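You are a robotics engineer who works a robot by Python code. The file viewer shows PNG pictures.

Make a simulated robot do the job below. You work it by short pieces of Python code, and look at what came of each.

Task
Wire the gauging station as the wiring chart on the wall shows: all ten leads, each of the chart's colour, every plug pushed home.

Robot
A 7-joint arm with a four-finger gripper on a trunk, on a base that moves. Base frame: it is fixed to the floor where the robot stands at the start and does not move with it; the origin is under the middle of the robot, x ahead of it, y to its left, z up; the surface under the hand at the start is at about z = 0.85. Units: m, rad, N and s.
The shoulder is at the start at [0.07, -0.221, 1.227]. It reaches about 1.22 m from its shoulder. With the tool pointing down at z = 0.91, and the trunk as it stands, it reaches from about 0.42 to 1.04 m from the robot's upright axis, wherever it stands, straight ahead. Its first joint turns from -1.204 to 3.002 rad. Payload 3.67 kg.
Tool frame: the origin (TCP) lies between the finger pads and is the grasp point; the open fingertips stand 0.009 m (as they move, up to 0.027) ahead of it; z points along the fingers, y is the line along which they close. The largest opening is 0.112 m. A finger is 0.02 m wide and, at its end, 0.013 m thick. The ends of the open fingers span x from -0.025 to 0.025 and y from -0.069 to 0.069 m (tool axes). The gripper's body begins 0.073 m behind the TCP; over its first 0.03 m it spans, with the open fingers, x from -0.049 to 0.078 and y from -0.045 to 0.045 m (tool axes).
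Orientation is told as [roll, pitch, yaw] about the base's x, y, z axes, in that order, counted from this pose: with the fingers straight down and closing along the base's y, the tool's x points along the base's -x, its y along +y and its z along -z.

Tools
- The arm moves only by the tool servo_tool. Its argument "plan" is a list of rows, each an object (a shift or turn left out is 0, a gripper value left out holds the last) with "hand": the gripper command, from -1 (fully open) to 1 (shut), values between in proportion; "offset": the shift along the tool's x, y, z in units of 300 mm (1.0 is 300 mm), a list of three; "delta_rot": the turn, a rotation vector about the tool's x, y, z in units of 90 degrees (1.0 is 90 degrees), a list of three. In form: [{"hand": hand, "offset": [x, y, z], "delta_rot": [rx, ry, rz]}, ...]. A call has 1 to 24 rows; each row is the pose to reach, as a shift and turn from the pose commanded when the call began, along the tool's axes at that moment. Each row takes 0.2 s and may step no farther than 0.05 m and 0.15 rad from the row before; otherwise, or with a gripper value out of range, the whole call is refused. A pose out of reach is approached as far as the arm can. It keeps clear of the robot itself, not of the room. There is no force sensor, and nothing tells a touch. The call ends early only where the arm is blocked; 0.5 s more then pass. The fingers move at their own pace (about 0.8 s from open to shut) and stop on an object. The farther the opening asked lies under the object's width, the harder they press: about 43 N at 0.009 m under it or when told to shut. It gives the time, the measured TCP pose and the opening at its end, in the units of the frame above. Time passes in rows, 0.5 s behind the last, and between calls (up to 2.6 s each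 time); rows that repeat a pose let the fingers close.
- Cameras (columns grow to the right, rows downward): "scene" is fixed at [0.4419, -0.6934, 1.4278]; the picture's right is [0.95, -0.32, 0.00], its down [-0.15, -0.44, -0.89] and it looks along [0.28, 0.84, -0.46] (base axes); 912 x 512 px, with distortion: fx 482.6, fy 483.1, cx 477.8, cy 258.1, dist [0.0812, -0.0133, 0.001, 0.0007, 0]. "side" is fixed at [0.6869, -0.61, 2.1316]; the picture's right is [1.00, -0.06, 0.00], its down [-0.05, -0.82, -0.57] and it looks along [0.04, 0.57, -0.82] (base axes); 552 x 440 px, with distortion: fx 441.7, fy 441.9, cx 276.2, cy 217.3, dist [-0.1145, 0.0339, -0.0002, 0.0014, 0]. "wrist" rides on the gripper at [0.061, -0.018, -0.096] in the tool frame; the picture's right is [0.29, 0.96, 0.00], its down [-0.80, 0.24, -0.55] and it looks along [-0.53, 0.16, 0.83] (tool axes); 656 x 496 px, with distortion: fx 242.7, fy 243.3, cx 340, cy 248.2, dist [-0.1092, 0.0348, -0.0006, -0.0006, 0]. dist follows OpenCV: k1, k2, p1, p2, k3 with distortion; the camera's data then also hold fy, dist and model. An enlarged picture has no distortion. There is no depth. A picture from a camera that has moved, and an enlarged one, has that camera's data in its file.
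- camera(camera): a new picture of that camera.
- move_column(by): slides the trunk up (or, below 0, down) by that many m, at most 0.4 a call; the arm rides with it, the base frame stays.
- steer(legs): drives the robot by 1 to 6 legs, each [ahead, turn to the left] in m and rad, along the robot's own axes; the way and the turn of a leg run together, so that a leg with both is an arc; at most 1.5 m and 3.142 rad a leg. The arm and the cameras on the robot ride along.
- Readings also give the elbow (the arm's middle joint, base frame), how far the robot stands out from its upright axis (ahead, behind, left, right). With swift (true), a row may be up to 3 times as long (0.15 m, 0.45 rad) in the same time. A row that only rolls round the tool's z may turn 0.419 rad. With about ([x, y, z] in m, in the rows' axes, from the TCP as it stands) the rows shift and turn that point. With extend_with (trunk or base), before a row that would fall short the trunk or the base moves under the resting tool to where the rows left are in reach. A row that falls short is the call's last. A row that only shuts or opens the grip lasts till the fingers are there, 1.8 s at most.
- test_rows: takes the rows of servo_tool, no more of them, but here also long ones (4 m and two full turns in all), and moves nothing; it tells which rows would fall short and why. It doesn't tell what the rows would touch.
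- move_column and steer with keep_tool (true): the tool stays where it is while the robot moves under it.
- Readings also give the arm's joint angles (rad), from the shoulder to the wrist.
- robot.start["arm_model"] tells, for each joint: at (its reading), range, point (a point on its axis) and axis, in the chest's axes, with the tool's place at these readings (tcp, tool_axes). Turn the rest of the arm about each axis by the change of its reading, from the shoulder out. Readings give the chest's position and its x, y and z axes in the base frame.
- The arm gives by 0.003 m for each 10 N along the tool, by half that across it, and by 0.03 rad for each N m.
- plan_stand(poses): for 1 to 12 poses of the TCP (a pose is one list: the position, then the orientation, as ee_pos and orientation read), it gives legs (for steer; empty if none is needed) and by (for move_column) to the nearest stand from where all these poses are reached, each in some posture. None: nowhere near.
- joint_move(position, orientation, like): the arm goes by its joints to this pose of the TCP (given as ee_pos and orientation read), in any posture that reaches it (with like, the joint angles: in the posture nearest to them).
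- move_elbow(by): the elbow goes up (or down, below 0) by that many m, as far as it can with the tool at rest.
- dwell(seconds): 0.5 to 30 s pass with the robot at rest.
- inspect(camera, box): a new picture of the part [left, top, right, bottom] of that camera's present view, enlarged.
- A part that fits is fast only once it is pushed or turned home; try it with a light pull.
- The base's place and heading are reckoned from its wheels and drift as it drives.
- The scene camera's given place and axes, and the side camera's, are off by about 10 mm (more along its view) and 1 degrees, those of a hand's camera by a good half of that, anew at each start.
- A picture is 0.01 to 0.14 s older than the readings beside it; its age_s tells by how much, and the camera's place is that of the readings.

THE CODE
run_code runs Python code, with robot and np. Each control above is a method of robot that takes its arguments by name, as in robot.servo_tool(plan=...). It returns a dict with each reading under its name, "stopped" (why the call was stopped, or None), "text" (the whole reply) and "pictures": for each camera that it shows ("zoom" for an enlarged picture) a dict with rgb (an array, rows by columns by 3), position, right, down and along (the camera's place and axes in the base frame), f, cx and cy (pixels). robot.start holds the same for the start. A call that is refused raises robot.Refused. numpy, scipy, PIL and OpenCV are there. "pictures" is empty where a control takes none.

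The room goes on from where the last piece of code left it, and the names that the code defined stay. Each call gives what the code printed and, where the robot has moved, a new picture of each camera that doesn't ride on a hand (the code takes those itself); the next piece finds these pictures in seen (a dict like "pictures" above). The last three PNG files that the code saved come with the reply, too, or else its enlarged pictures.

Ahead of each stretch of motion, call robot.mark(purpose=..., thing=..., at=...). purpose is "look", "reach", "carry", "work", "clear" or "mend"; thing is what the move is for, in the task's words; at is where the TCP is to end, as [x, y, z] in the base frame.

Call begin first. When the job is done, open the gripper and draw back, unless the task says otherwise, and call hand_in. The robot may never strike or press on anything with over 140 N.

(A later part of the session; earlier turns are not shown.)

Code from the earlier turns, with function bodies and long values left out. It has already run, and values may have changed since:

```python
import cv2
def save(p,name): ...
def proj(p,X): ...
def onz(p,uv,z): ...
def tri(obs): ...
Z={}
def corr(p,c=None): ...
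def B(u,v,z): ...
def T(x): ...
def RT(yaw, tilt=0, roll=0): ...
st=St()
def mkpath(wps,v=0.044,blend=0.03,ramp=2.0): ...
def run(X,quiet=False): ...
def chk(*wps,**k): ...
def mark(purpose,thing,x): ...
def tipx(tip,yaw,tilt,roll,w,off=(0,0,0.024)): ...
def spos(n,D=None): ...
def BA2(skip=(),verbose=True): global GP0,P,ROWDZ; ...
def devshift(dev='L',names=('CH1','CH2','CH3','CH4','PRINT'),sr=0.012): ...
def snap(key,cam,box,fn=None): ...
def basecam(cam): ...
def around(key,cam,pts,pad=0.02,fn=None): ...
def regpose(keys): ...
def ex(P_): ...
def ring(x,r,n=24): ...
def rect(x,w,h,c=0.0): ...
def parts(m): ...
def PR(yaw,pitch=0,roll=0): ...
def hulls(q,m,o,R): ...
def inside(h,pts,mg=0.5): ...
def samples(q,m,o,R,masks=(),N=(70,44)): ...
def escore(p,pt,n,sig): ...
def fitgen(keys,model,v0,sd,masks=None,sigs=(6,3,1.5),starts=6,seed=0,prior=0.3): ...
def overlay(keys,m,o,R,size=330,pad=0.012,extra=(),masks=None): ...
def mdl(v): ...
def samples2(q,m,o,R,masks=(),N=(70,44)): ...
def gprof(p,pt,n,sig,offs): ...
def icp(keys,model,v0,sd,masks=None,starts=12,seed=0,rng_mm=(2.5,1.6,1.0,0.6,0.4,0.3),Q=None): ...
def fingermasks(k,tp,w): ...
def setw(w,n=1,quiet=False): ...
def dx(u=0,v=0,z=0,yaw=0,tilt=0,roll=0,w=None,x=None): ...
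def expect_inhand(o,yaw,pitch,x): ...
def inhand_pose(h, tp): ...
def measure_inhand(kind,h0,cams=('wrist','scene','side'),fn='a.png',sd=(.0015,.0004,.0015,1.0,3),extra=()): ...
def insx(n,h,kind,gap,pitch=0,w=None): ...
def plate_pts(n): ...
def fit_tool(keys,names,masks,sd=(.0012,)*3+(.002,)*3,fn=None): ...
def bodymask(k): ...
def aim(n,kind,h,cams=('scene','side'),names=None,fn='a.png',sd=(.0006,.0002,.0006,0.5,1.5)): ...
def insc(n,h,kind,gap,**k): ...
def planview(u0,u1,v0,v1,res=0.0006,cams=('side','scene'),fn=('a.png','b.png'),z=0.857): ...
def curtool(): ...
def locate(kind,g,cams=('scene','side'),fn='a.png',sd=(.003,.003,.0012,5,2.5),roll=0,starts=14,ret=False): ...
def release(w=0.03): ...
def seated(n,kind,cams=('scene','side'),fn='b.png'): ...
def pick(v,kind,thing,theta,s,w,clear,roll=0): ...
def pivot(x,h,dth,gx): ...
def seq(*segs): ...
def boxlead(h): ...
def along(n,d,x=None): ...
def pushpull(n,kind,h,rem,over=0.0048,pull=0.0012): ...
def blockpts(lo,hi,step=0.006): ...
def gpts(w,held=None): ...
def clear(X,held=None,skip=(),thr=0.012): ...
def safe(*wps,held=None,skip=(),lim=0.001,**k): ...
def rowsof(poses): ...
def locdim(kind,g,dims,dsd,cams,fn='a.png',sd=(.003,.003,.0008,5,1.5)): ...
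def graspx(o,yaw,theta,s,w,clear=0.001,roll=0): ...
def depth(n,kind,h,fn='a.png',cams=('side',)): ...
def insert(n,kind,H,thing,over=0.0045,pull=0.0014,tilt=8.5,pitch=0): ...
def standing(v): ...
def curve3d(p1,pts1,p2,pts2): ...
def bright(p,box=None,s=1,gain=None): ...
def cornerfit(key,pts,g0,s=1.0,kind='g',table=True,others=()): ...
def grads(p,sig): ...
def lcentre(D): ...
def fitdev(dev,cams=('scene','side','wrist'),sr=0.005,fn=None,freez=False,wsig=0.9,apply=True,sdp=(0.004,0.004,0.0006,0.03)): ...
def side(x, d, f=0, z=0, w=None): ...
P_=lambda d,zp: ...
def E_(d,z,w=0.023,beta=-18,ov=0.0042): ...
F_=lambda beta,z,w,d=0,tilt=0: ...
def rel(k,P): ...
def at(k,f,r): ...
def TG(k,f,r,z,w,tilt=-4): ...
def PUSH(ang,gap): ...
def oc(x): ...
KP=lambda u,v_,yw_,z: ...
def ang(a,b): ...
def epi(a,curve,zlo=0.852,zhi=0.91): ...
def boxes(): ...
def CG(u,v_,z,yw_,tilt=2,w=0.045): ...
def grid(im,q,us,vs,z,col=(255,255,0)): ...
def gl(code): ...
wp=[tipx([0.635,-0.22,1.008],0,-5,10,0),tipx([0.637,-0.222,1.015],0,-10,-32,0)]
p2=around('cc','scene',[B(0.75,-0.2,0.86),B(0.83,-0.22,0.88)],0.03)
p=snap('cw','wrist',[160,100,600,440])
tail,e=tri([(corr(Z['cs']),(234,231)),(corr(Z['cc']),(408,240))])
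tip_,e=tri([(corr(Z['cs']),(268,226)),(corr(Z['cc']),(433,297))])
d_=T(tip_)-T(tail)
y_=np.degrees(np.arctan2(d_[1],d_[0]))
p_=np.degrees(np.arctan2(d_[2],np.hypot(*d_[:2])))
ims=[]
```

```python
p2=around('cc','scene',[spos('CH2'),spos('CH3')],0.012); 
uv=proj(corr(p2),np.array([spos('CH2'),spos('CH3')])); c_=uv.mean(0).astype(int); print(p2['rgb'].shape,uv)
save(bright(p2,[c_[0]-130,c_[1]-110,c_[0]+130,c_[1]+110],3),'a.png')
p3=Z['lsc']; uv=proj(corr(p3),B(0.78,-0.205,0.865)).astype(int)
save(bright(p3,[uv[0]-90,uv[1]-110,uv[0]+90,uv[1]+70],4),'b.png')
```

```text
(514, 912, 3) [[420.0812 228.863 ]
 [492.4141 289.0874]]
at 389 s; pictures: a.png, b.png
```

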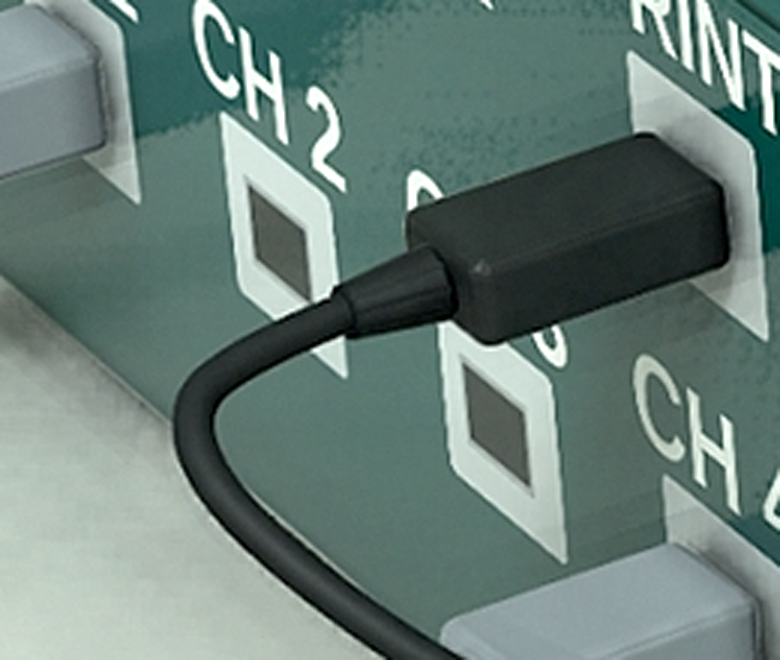

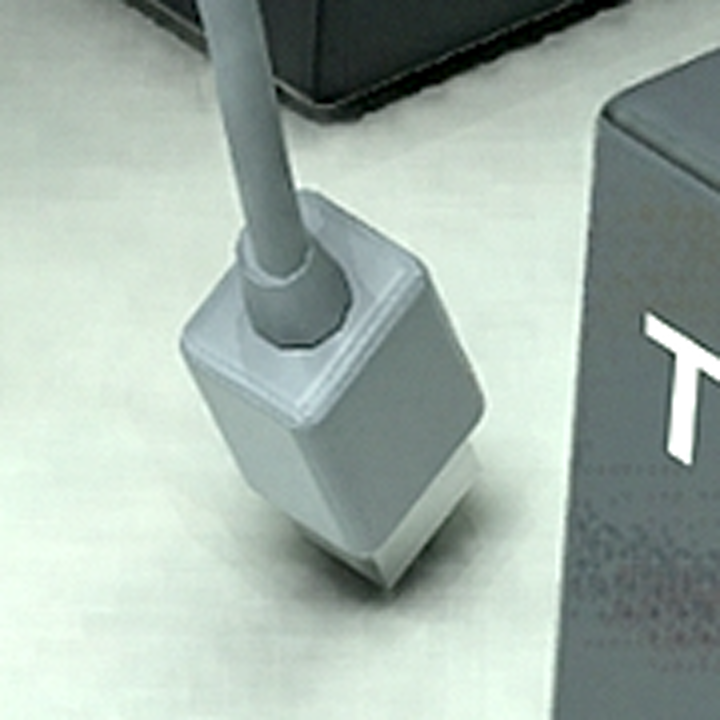

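```python
wp=[tipx([0.615,-0.215,1.048],0,-10,-15,0),tipx([0.565,-0.205,1.05],-25,-10,0,0),tipx([0.555,-0.20,1.05],-100,-10,0,0)]
print(chk(*wp)[:300])
mark('carry','grey lead (OUT 4), its cable',wp[-1])
safe(*wp,v=0.018,blend=0.02,lim=0.004,ramp=2.5)
print(st.last['width'])
p2=around('cs','side',[B(0.5,-0.2,0.86),B(0.62,-0.38,0.9)],0.05); save(bright(p2),'b.png')
p2=around('cc','scene',[B(0.5,-0.2,0.86),B(0.62,-0.38,0.9)],0.05); save(bright(p2),'c.png')
```

```text
every row is in reach
clear {} | every row is in reach
t 392.9 cmd [   0.5543   -0.2041    1.0736 -100.      -10.        0.        0.    ] err mm [-0.7 -0.6 -0.7] deg [ 0.06 -0.08  0.  ] w 0.0024 q [ 2.64 -0.18 -0.81  2.19  0.86 -0.93  0.87] cz 1.157
0.0024
at 394 s; pictures: scene, side, b.png, c.png
```

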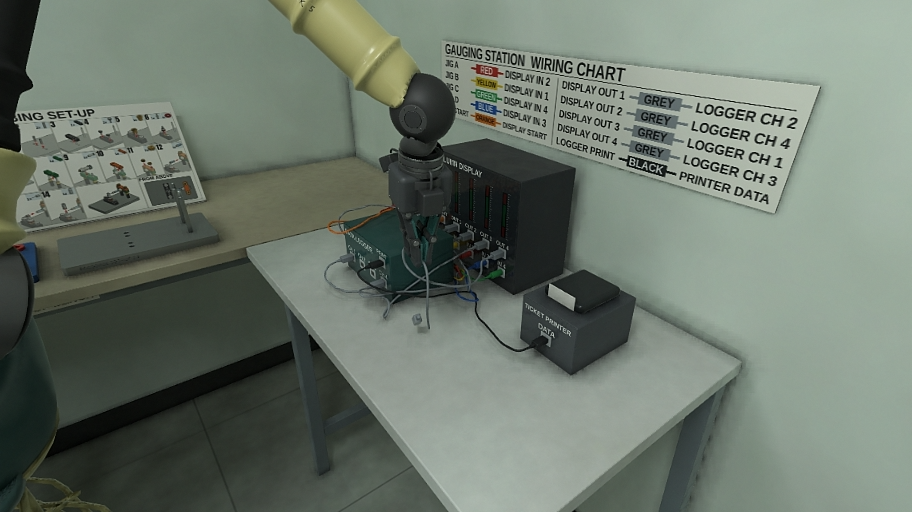

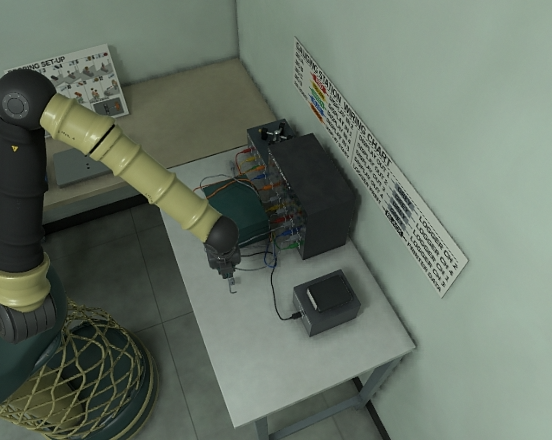

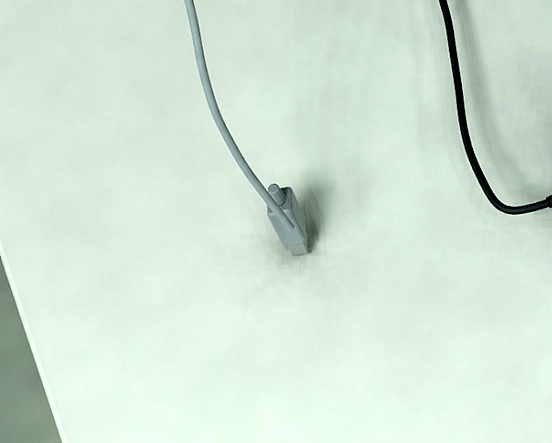

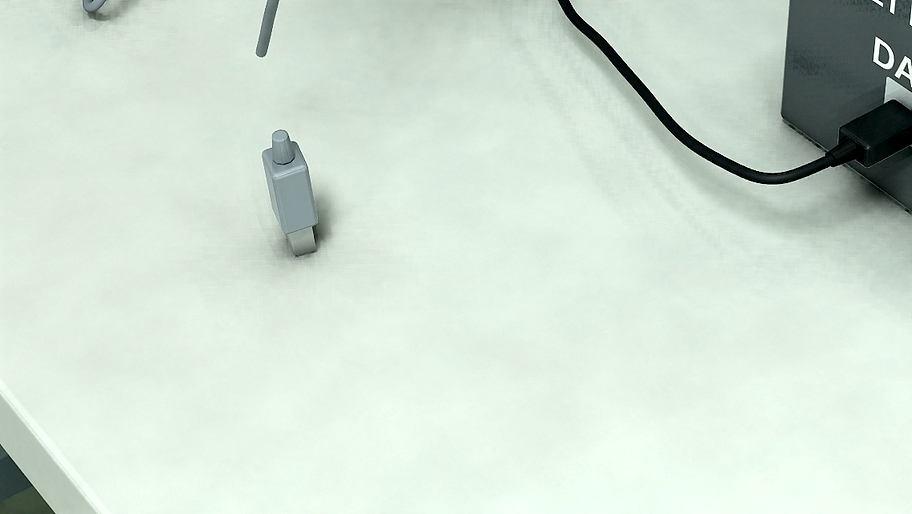

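```python
p2=around('cs','side',[B(0.5,-0.2,0.86),B(0.62,-0.38,0.9)],0.05); save(bright(p2),'b.png'); print({k:v for k,v in p2.items() if k!='rgb'})
p2=around('cc','scene',[B(0.5,-0.2,0.86),B(0.62,-0.38,0.98)],0.05); save(bright(p2),'c.png'); print(p2.get('age_s'))
p=robot.camera(camera='wrist'); print(p['text']); save(p['pictures']['wrist'],'a.png')
```

```text
{'position': array([ 0.6869, -0.61  ,  2.1316]), 'right': array([ 0.9981, -0.0617,  0.    ]), 'down': array([-0.0506, -0.8194, -0.571 ]), 'along': array([ 0.0352,  0.57  , -0.8209]), 'f': 2640.8, 'cx': 468.6, 'cy': -405.0, 'age_s': 0.12, 'cam': 'side'}
0.113
taken
at 398 s; pictures: b.png, c.png, a.png
```

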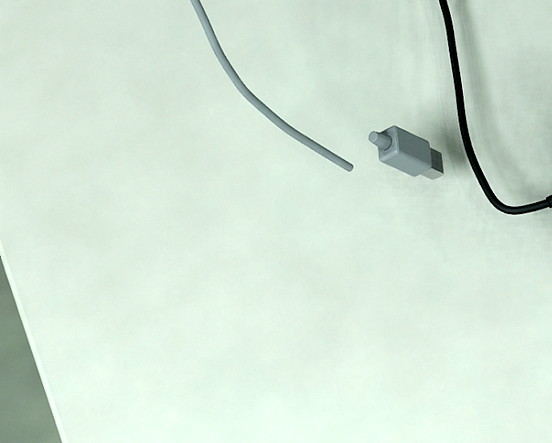

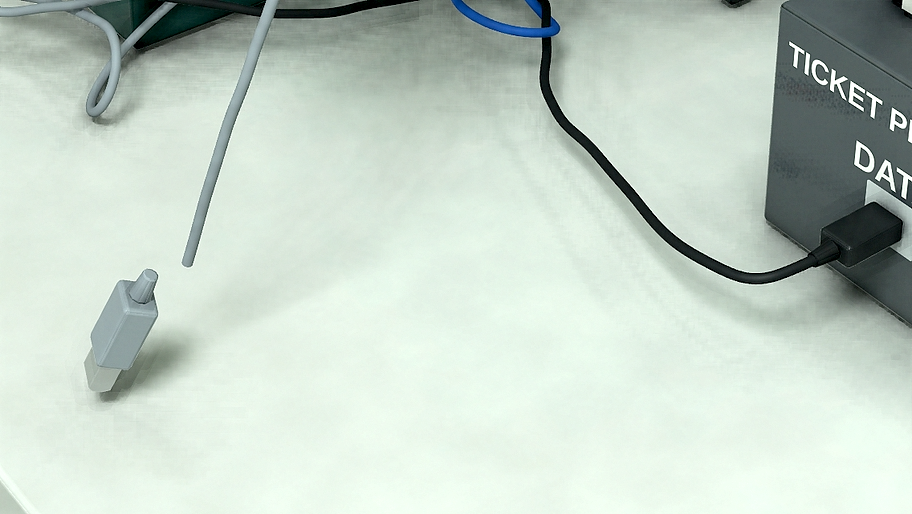

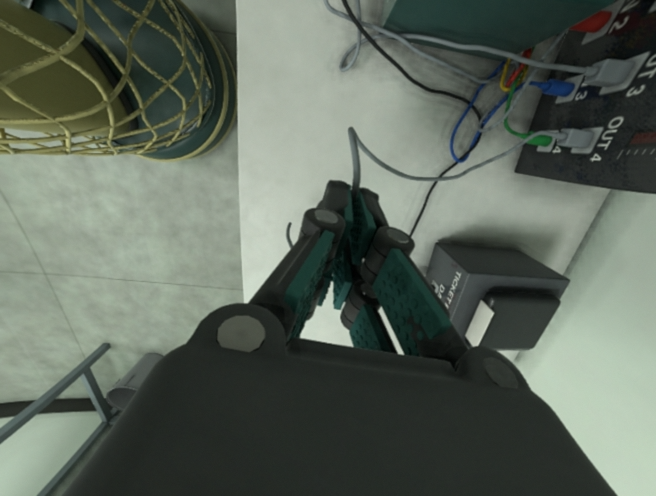

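```python
wp=[tipx([0.555,-0.195,1.003],-100,-10,0,0)]
mark('carry','grey lead (OUT 4), its cable',wp[-1])
X=mkpath(wp,v=0.01,ramp=1.5); run(np.vstack([X]+[X[-1]]*2))
print(st.last['width'])
p2=around('cs','side',[B(0.5,-0.2,0.86),B(0.62,-0.38,0.9)],0.05); save(bright(p2),'b.png')
p2=around('cc','scene',[B(0.5,-0.2,0.86),B(0.62,-0.38,0.9)],0.05); save(bright(p2),'c.png')
```

```text
t 399.7 cmd [   0.5543   -0.1991    1.0266 -100.      -10.        0.        0.    ] err mm [-0.2 -0.   0.7] deg [ 0.04 -0.14  0.11] w 0.0024 q [ 2.6  -0.13 -0.76  2.21  0.92 -0.84  0.82] cz 1.157
0.0024
at 400 s; pictures: scene, side, b.png, c.png
```

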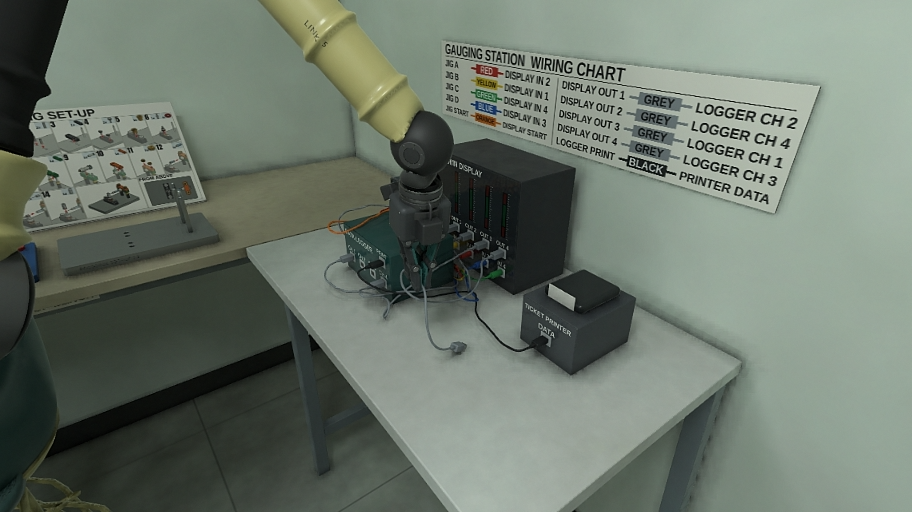

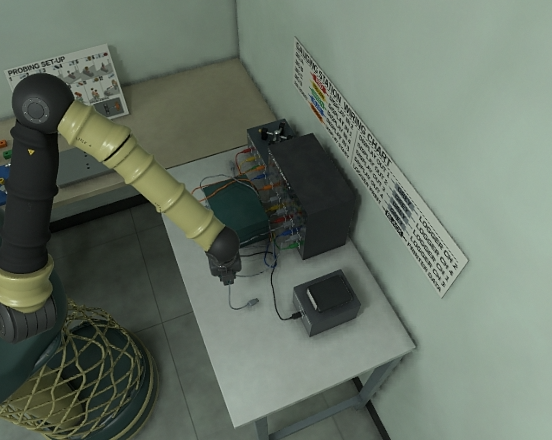

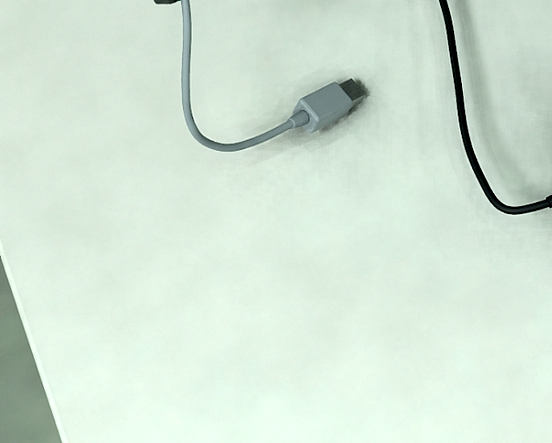

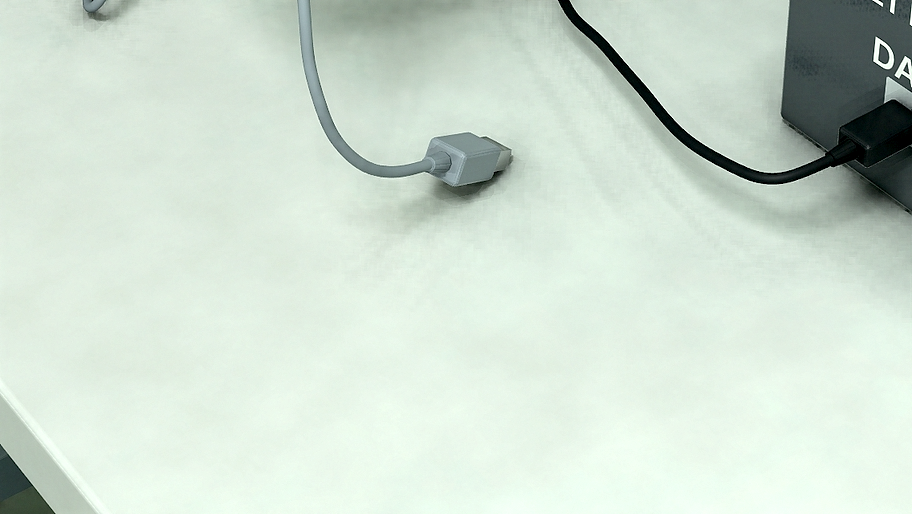

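```python
tail,e=tri([(corr(Z['cs']),(305,116)),(corr(Z['cc']),(444,162))]); print(T(tail),e)
tip_,e=tri([(corr(Z['cs']),(358,91)),(corr(Z['cc']),(501,153))]); print(T(tip_),e)
d_=T(tip_)-T(tail); y_=np.degrees(np.arctan2(d_[1],d_[0])); p_=np.degrees(np.arctan2(d_[2],np.hypot(*d_[:2]))); print(y_,p_,np.linalg.norm(d_))
ims=[]
for r0 in (0,-30,30,90):
    R_=PR(y_,p_,r0); o_=T(tail+0.0273*R_[:,0])
    v_,im=locate('g',[*o_,y_,p_,r0],cams=('side','scene'),sd=(.002,.002,.002,8,6,10),fn=None,ret=True,starts=10); ims.append(im)
save(np.hstack([np.vstack(ims[:2]),np.vstack(ims[2:])]),'a.png')
```

```text
[ 0.5956 -0.2421  0.8736] [array([0.6, 0.1]), array([-1.2, -0.2])]
[ 0.6285 -0.2321  0.8556] [array([1. , 0.3]), array([-1.8, -0.4])]
16.805925980941325 -27.593733037570747 0.0388032418203945
plug [  0.6179  -0.2344   0.8612  18.3904 -27.0385   3.7602] [-88.3, -83.1, -79.9, -79.6, -77.1] sd [0.16 0.17 0.23] [0.6 0.6 1.1]
plug [  0.6188  -0.2344   0.8613  14.131  -19.9553 -20.9819] [-60.8, -59.8, -59.7, -59.1, -58.7] sd [0.17 0.23 0.42] [0.7 1.1 1.8]
plug [  0.6189  -0.2336   0.8593  19.8538 -30.8235  50.6633] [-62.8, -62.7, -62.7, -61.7, -61.6] sd [0.18 0.21 0.31] [0.7 0.6 1. ]
plug [  0.6169  -0.234    0.8603  20.6732 -31.9826  82.2339] [-64.5, -62.9, -62.4, -62.1, -57.8] sd [0.2  0.23 0.36] [0.9 0.8 1.7]
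at 400 s; pictures: a.png
```

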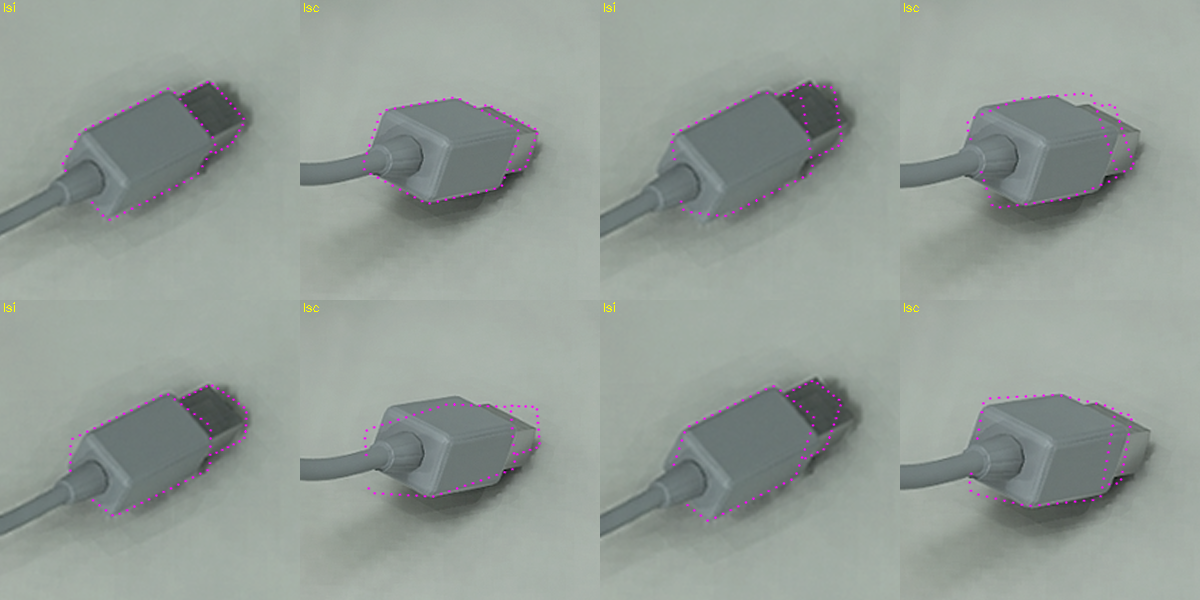

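```python
wp=[tipx([0.52,-0.18,0.955],-92,-6,0,0),tipx([0.485,-0.158,0.872],-82,-2,0,0)]
print(chk(*wp)[:300])
mark('carry','grey lead (OUT 4), its cable',wp[-1])
safe(*wp,v=0.016,blend=0.03,lim=0.004)
p2=around('cs','side',[B(0.45,-0.1,0.86),B(0.68,-0.33,0.9)],0.04); save(bright(p2),'b.png')
p2=around('cc','scene',[B(0.45,-0.1,0.86),B(0.68,-0.33,0.9)],0.04); save(bright(p2),'c.png')
p=snap('cw','wrist',[160,60,600,400]); save(bright(p),'a.png')
```

```text
every row is in reach
clear {} | every row is in reach
t 402.6 cmd [  0.4851  -0.1588   0.896  -82.      -2.       0.       0.    ] err mm [-2.   1.2  0. ] deg [-0.23 -0.12 -0.06] w 0.0024 q [ 2.5  -0.06 -0.5   2.38  1.08 -0.43  0.45] cz 1.1574
at 403 s; pictures: scene, side, b.png, c.png, a.png
```

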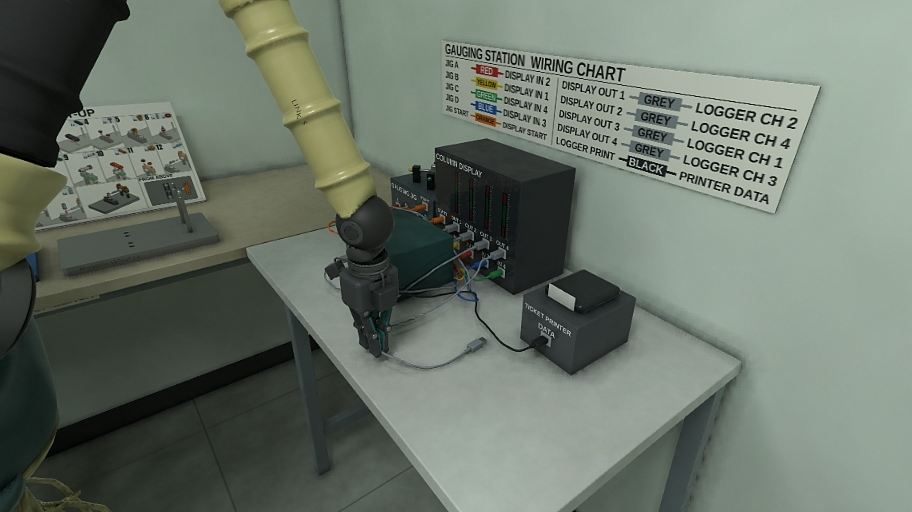

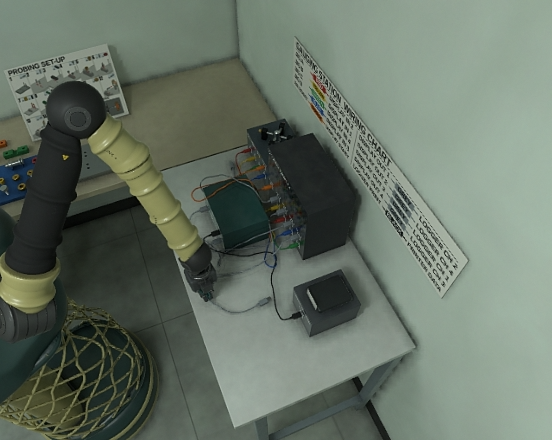

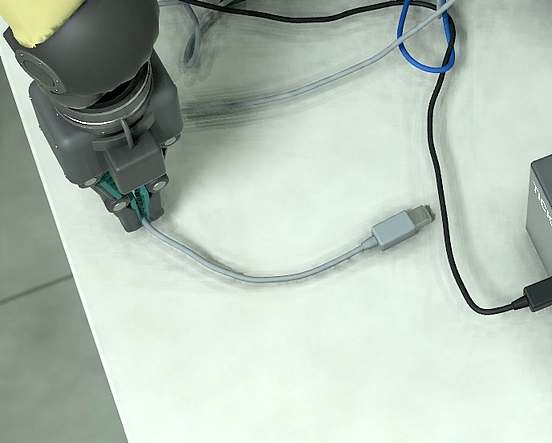

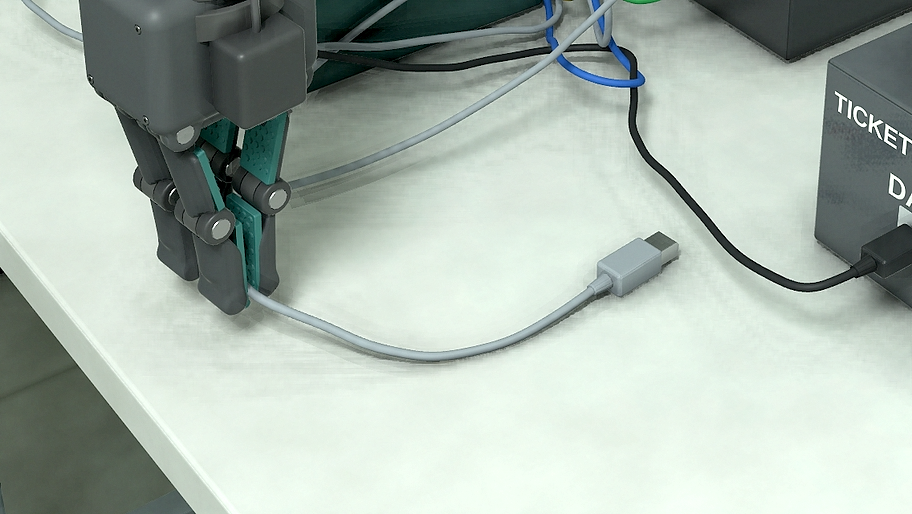

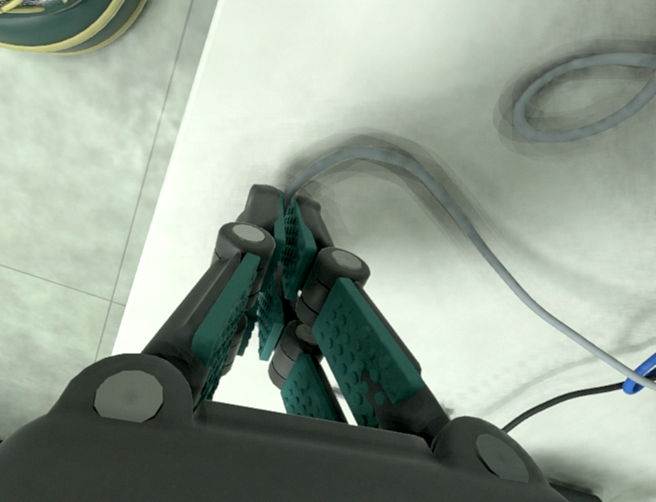

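```python
q=corr(Z['cs']); a_=T(onz(q,np.array([411,221]),0.857)); b_=T(onz(q,np.array([378,238]),0.857)); print(a_,b_)
v4=locate('g',[a_[0],a_[1],0.8571,np.degrees(np.arctan2(*(a_-b_)[1::-1])),0,0],cams=('side','scene'),sd=(.004,.004,.001,6,2,5),fn='a.png')
x1=dx(z=0.04,w=0.028); mark('clear','grey lead (OUT 4), its cable',x1)
run([dx(w=0.016),dx(z=0.003,w=0.024),dx(z=0.016,w=0.028),dx(z=0.032,w=0.028),x1])
p=snap('cw','wrist',[160,60,600,400]); save(bright(p),'b.png')
```

```text
[ 0.6549 -0.2437  0.857 ] [ 0.6293 -0.2464  0.857 ]
plug [ 0.6553 -0.2443  0.8576  5.6371  1.64    2.356 ] [-93.7, -93.6, -93.6, -93.4, -93.4] sd [0.16 0.19 0.25] [0.5 0.7 1.5]
t 404.2 cmd [  0.4851  -0.1588   0.936  -82.      -2.       0.       0.028 ] err mm [-2.2  0.3  0.5] deg [-0.23 -0.12 -0.06] w 0.0278 q [ 2.55 -0.14 -0.56  2.38  1.   -0.53  0.52] cz 1.1574
at 404 s; pictures: scene, side, a.png, b.png
```

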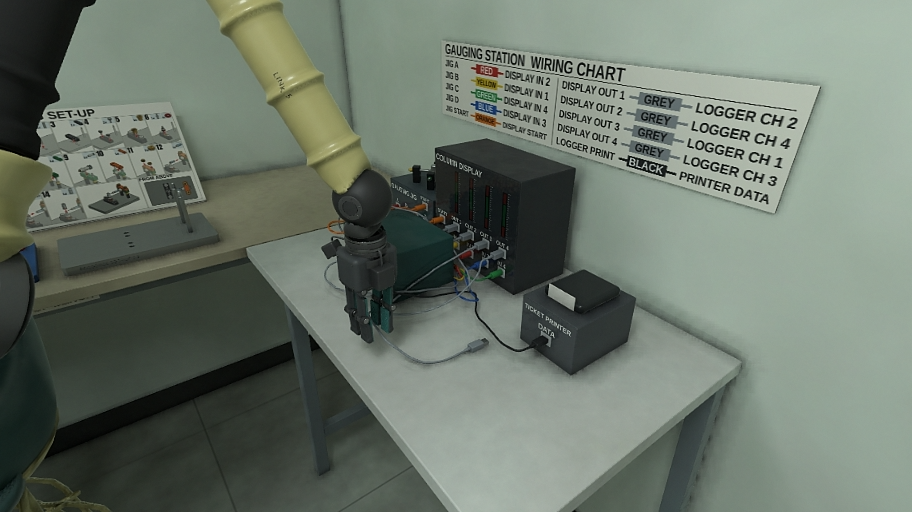

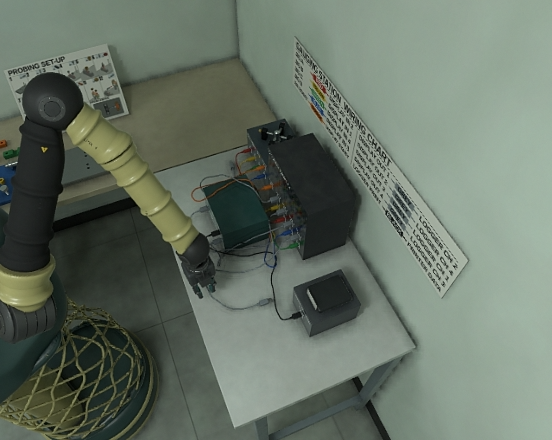

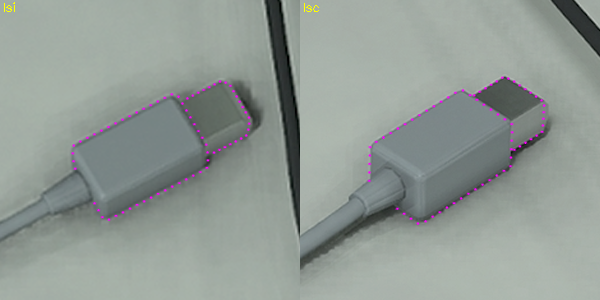

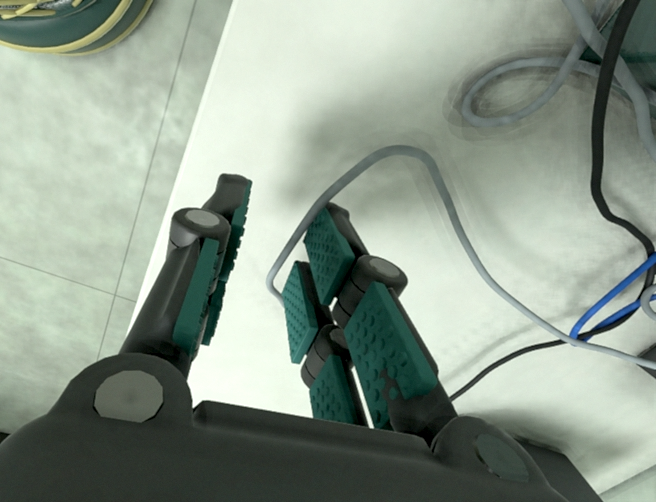

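```python
x1=dx(u=0.022,z=0.006,w=0.05); mark('clear','grey lead (OUT 4), its cable',x1)
run([dx(u=0.005,w=0.04),dx(u=0.013,z=0.002,w=0.05),dx(u=0.019,z=0.004,w=0.05),x1])
p=snap('cw','wrist',[160,60,600,400]); save(bright(p),'b.png')
p2=around('cc','scene',[B(0.45,-0.1,0.86),B(0.68,-0.28,0.9)],0.04); save(bright(p2),'c.png')
```

```text
t 405.4 cmd [  0.5071  -0.1588   0.942  -82.      -2.       0.       0.05  ] err mm [-0.7 -0.5  0.4] deg [-0.22 -0.18 -0.17] w 0.05 q [ 2.53 -0.15 -0.58  2.33  0.97 -0.58  0.56] cz 1.1574
at 405 s; pictures: scene, side, b.png, c.png
```

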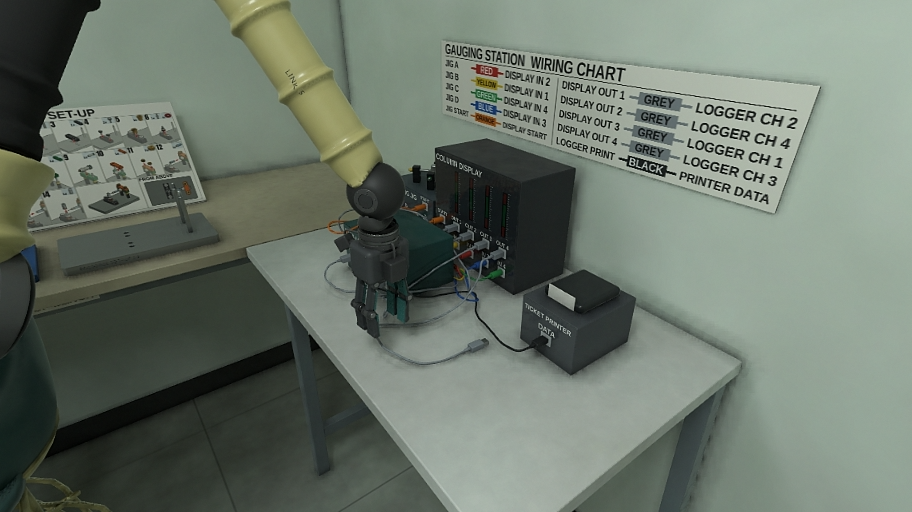

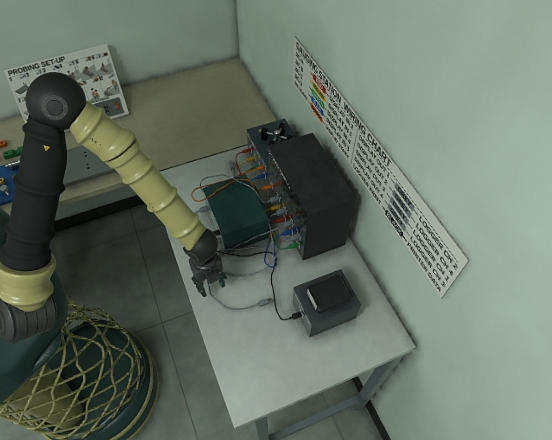

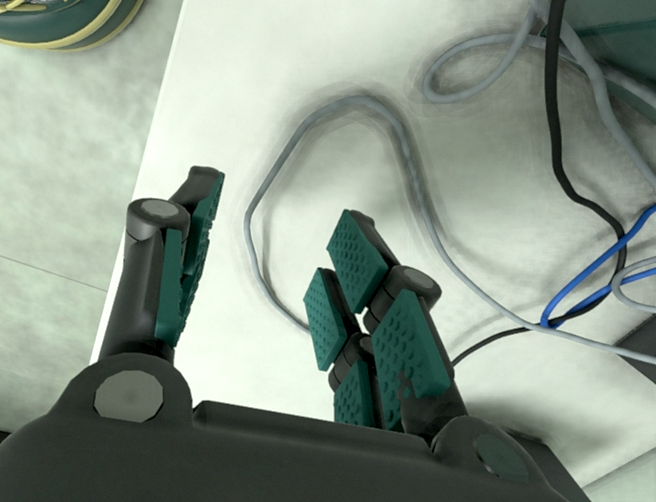

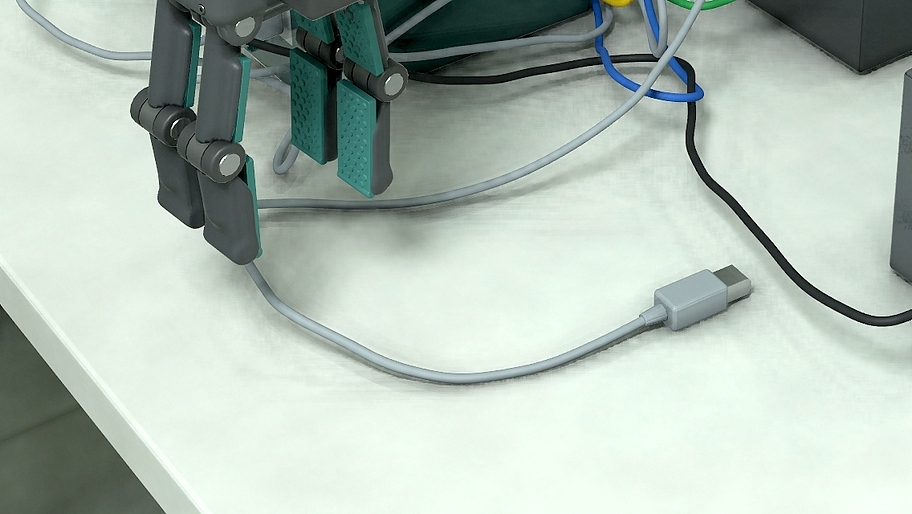

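```python
v4=locate('g',[0.6553,-0.2443,0.8571,5.6,0],cams=('side','scene'),sd=(.003,.003,.0004,4,1),fn=None)
gg=graspx(v4,v4[3],1,0.008,0.034); pre=dx(x=gg,z=0.028)
mark('reach','grey plug (OUT 4 lead)',gg)
safe(np.array([0.585,-0.225,0.94,-25,0,0,0.04]),pre,v=0.03,blend=0.04)
v4w=locate('g',v4,cams=('wrist',),sd=(.002,.002,.0002,2,0.5),fn='a.png'); print(st.off)
p=snap('cw','wrist',[230,130,480,330]); save(bright(p),'b.png')
```

```text
plug [ 0.6565 -0.2472  0.8572 -0.0331 -0.0428] [-83.0, -76.2, -76.0, -75.4, -74.3] sd [0.17 0.19 0.23] [0.5 0.6]
clear {} | every row is in reach
t 408.3 cmd [ 0.6231 -0.2472  0.9072 -0.0331  1.      0.      0.034 ] err mm [0.3 0.1 0.3] deg [ 0.13 -0.14 -0.23] w 0.035 q [ 2.51  0.23 -0.53  2.05  0.33 -0.44 -0.41] cz 1.157
plug [ 0.6573 -0.2473  0.8572 -3.6635 -0.0276] [-43.4, -43.4, -43.4, -43.4, -43.4] sd [0.21 0.1  0.2 ] [0.3 0.5]
[-0.0001 -0.      0.0004]
at 408 s; pictures: scene, side, a.png, b.png
```

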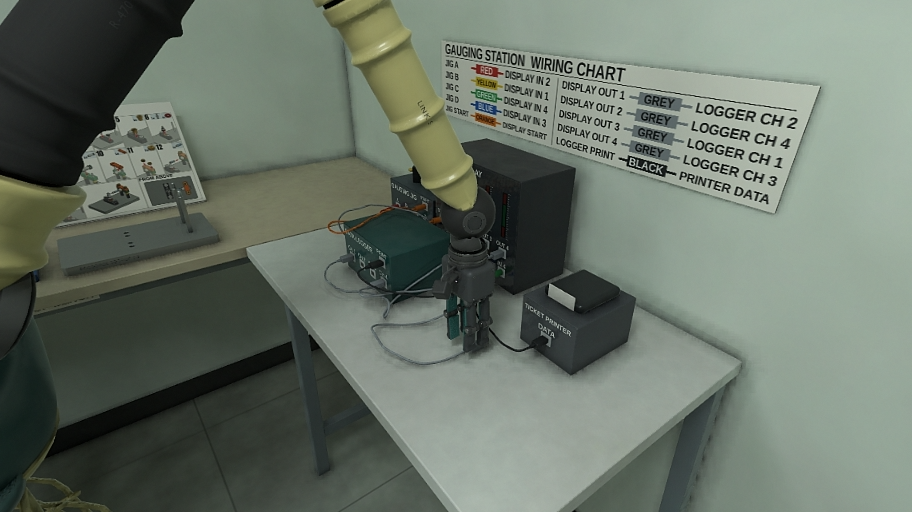

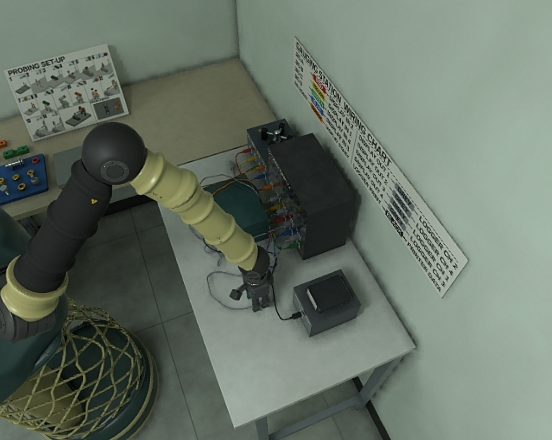

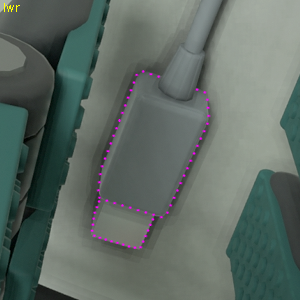

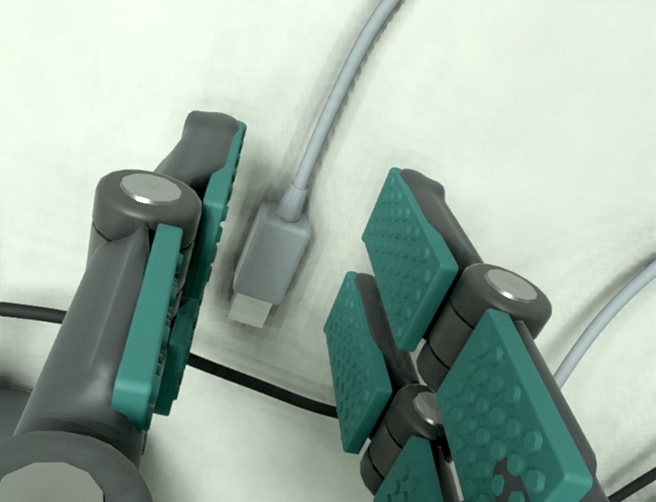

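```python
vv=v4w.copy(); vv[3]=-3.0
h0=pick(vv,'g','grey plug (OUT 4 lead)',1,0.008,0.03,0.001); print(h0)
p=robot.camera(camera='wrist')['pictures']['wrist']; save(p,'a.png')
im=seated('DATA','k',cams=('scene','side','wrist'),fn='b.png')
p=around('dw','wrist',[spos('DATA')],0.03); save(bright(p),'c.png')
```

```text
t 409.2 cmd [ 0.624  -0.2456  0.8788 -3.      1.      0.      0.03  ] err mm [-0.2 -0.3  1.1] deg [ 0.06 -0.26 -0.11] w 0.0296 q [ 2.47  0.25 -0.51  2.05  0.35 -0.4  -0.38] cz 1.157
closed on 0.0163
[-0.033   0.      0.0226  0.      1.0276]
DATA seated mm [-1.07 -0.29  0.09] [-1.1 -1.2] [-91.2, -91.0] sd 0.13
at 410 s; pictures: scene, side, a.png, b.png, c.png
```

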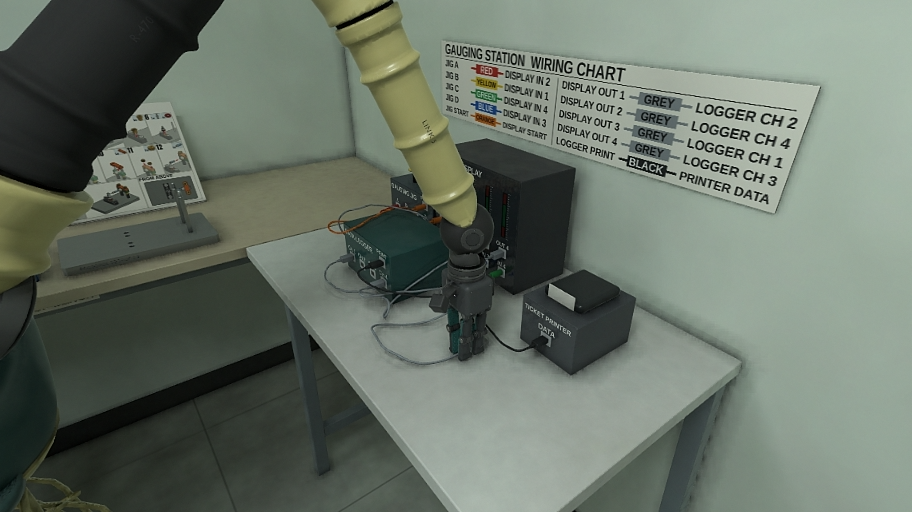

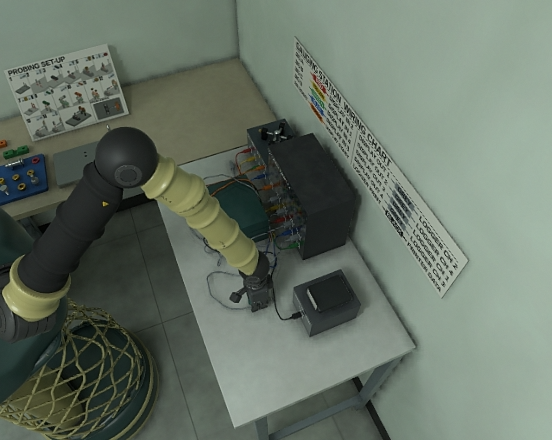

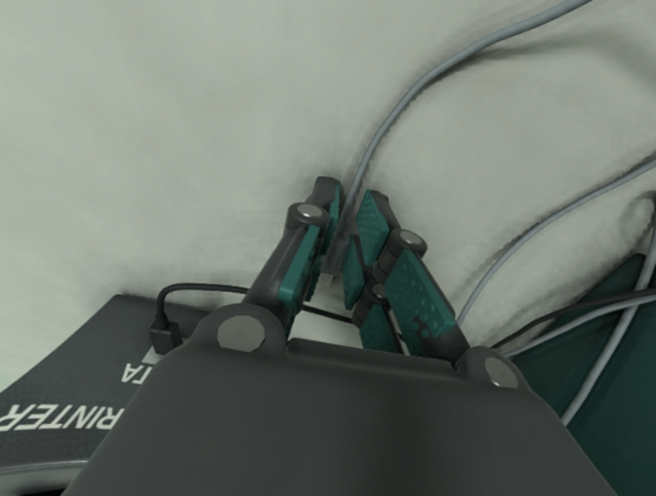

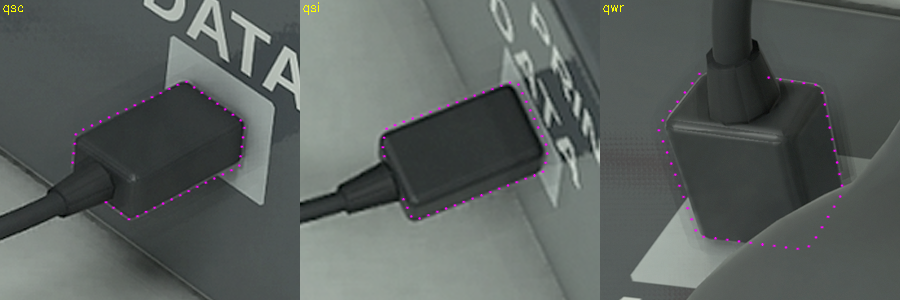

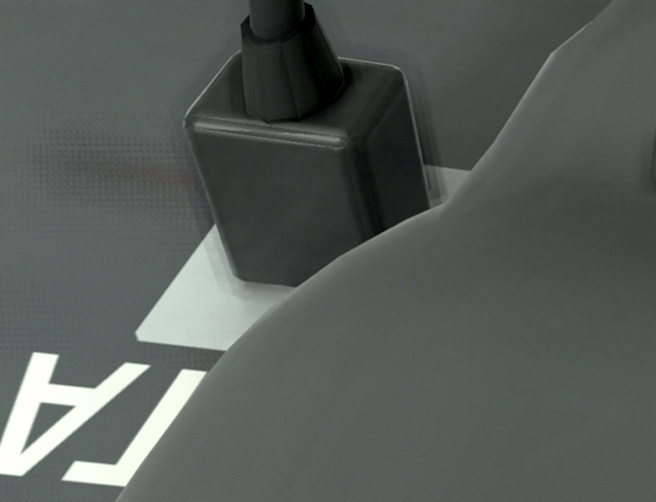

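```python
pts=[B(0.47,-0.08,0.86),B(0.6,0.17,0.95),B(0.47,0.17,0.86),B(0.6,-0.08,0.86)]
p1=around('cc','scene',pts,0.01); p2=around('cs','side',pts,0.01)
def draw3(p,P,col=(255,255,0),s=1,im=None):
    im=bright(p) if im is None else im; q=corr(p)
    for X_ in P:
        uv=proj(q,X_); cv2.circle(im,(int(uv[0]),int(uv[1])),1,col,-1)
    return im
xi=insc('CH3',h0,'g',0.02); print(xi, {n:np.round(T(spos(n)),4) for n in ('CH1','CH2','CH3','CH4','PRINT')})
fp=B(*xi[:3])+gpts(0.016)['fing'][::7]@RT(*xi[3:6]).T
save(bright(p1),'a.png'); save(bright(p2,s=2),'b.png'); save(draw3(p1,fp),'c.png')
```

```text
[ 0.5268  0.0497  0.9145  0.2169  1.0624 -0.1028  0.005 ] {'CH1': array([0.5923, 0.1455, 0.8929]), 'CH2': array([0.5923, 0.0976, 0.8929]), 'CH3': array([0.5924, 0.0497, 0.8929]), 'CH4': array([0.5924, 0.0017, 0.8929]), 'PRINT': array([0.5924, 0.0017, 0.9409])}
at 410 s; pictures: a.png, b.png, c.png
```

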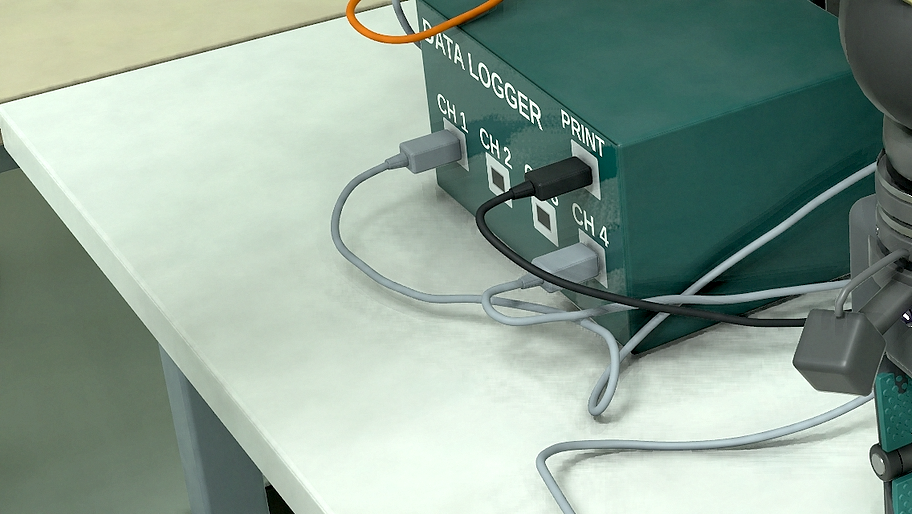

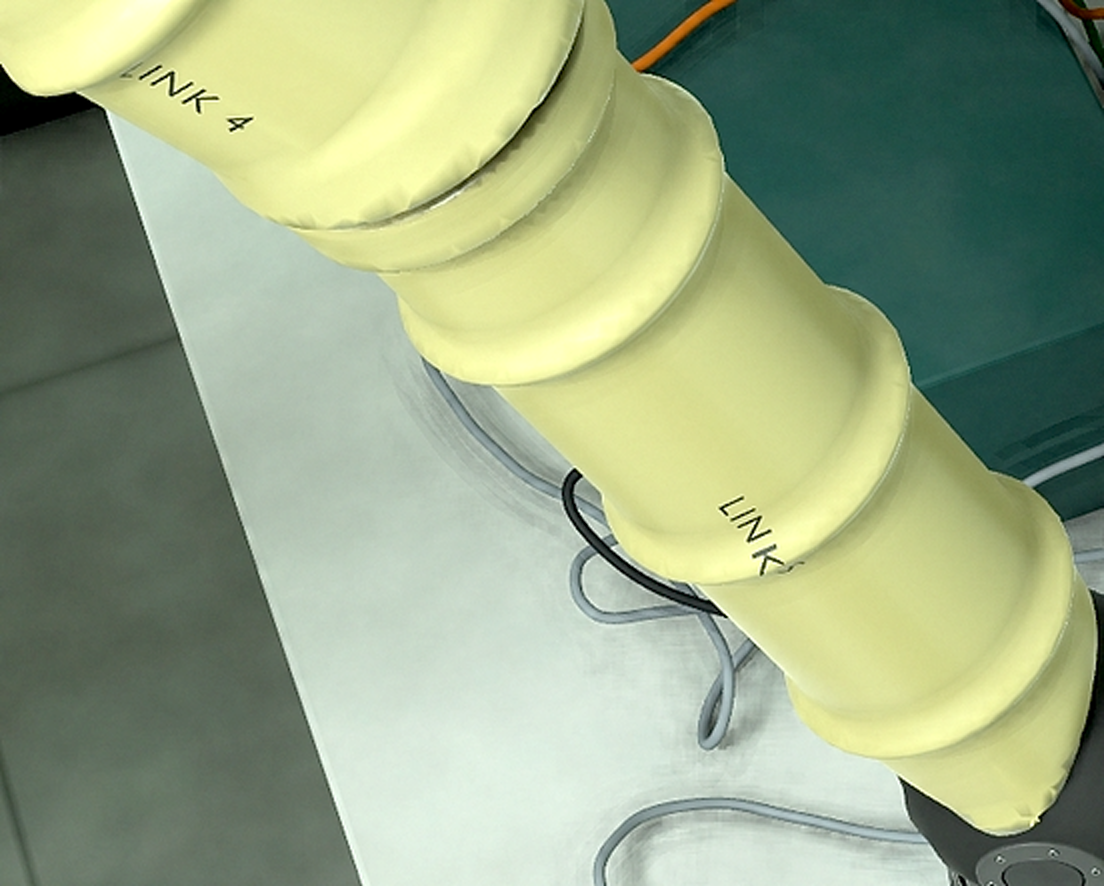

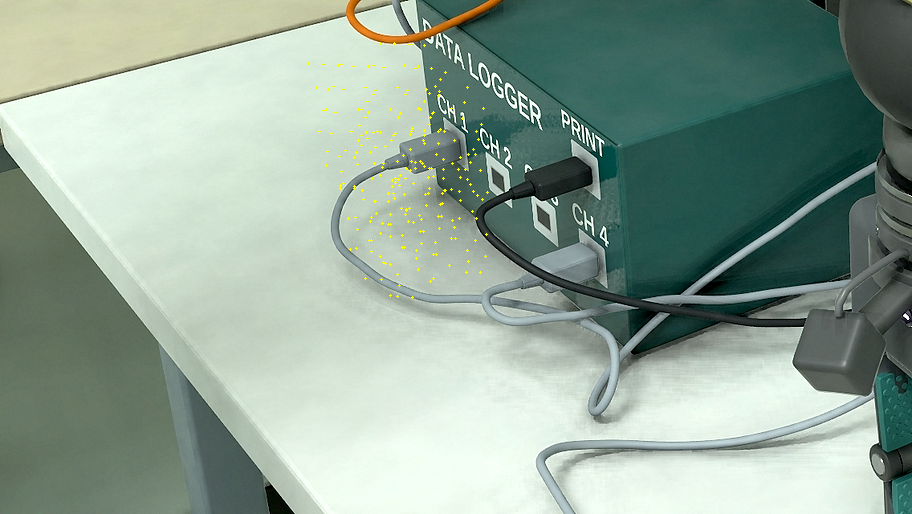

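```python
st.off=np.array([-0.001,0.0005,0.0003]); st.doff=np.zeros(3)
xi=insc('CH3',h0,'g',0.012); ws=st.x[6]
wp=[np.array([0.612,-0.238,0.93,-3,1,0,ws]),np.array([0.53,-0.09,0.995,4,1,0,ws]),np.array([0.51,0.052,0.99,3,1,0,ws]),dx(x=xi,u=-0.012,z=0.008),xi]
for w_ in wp: w_[6]=ws
mark('carry','grey plug (OUT 4 lead) to CH 3',xi)
safe(*wp,held=('g',h0),v=0.028,blend=0.03)
H=aim('CH3','g',h0,sd=(.0015,.0003,.0015,0.7,2))
p=snap('cw','wrist',[130,60,600,420]); save(bright(p),'b.png')
p1=around('cc','scene',[B(0.44,-0.2,0.86),B(0.6,0.12,0.95),B(0.7,-0.2,0.86)],0.02); save(bright(p1),'c.png')
```

```text
clear {'fing/PRINT': (4.1, 17), 'plug/L': (11.0, 17)} | every row is in reach
t 414.3 cmd [0.5357 0.0491 0.9146 0.0245 1.0276 0.     0.005 ] err mm [-0.6  1.4  0.8] deg [-0.27 -0.34 -0.11] w 0.0163 q [ 2.53 -0.21 -0.14  2.16  0.59 -0.44 -0.09] cz 1.1574
tool fit: true-cmd mm [-2.2  1.8  0.6] deg [-0.12 -0.19 -0.07] inliers 20 / 24
in hand [-33.4  -0.   21.3] [-0.2  0.7] was [-33.    0.   22.6] [0. 1.] [-59.0, -58.5, -58.4] | tip-socket mm (in,left,up) [-12.9   1.1   1.5] axis deg (left,up) [-0.4  0.2]
at 415 s; pictures: scene, side, a.png, b.png, c.png
```

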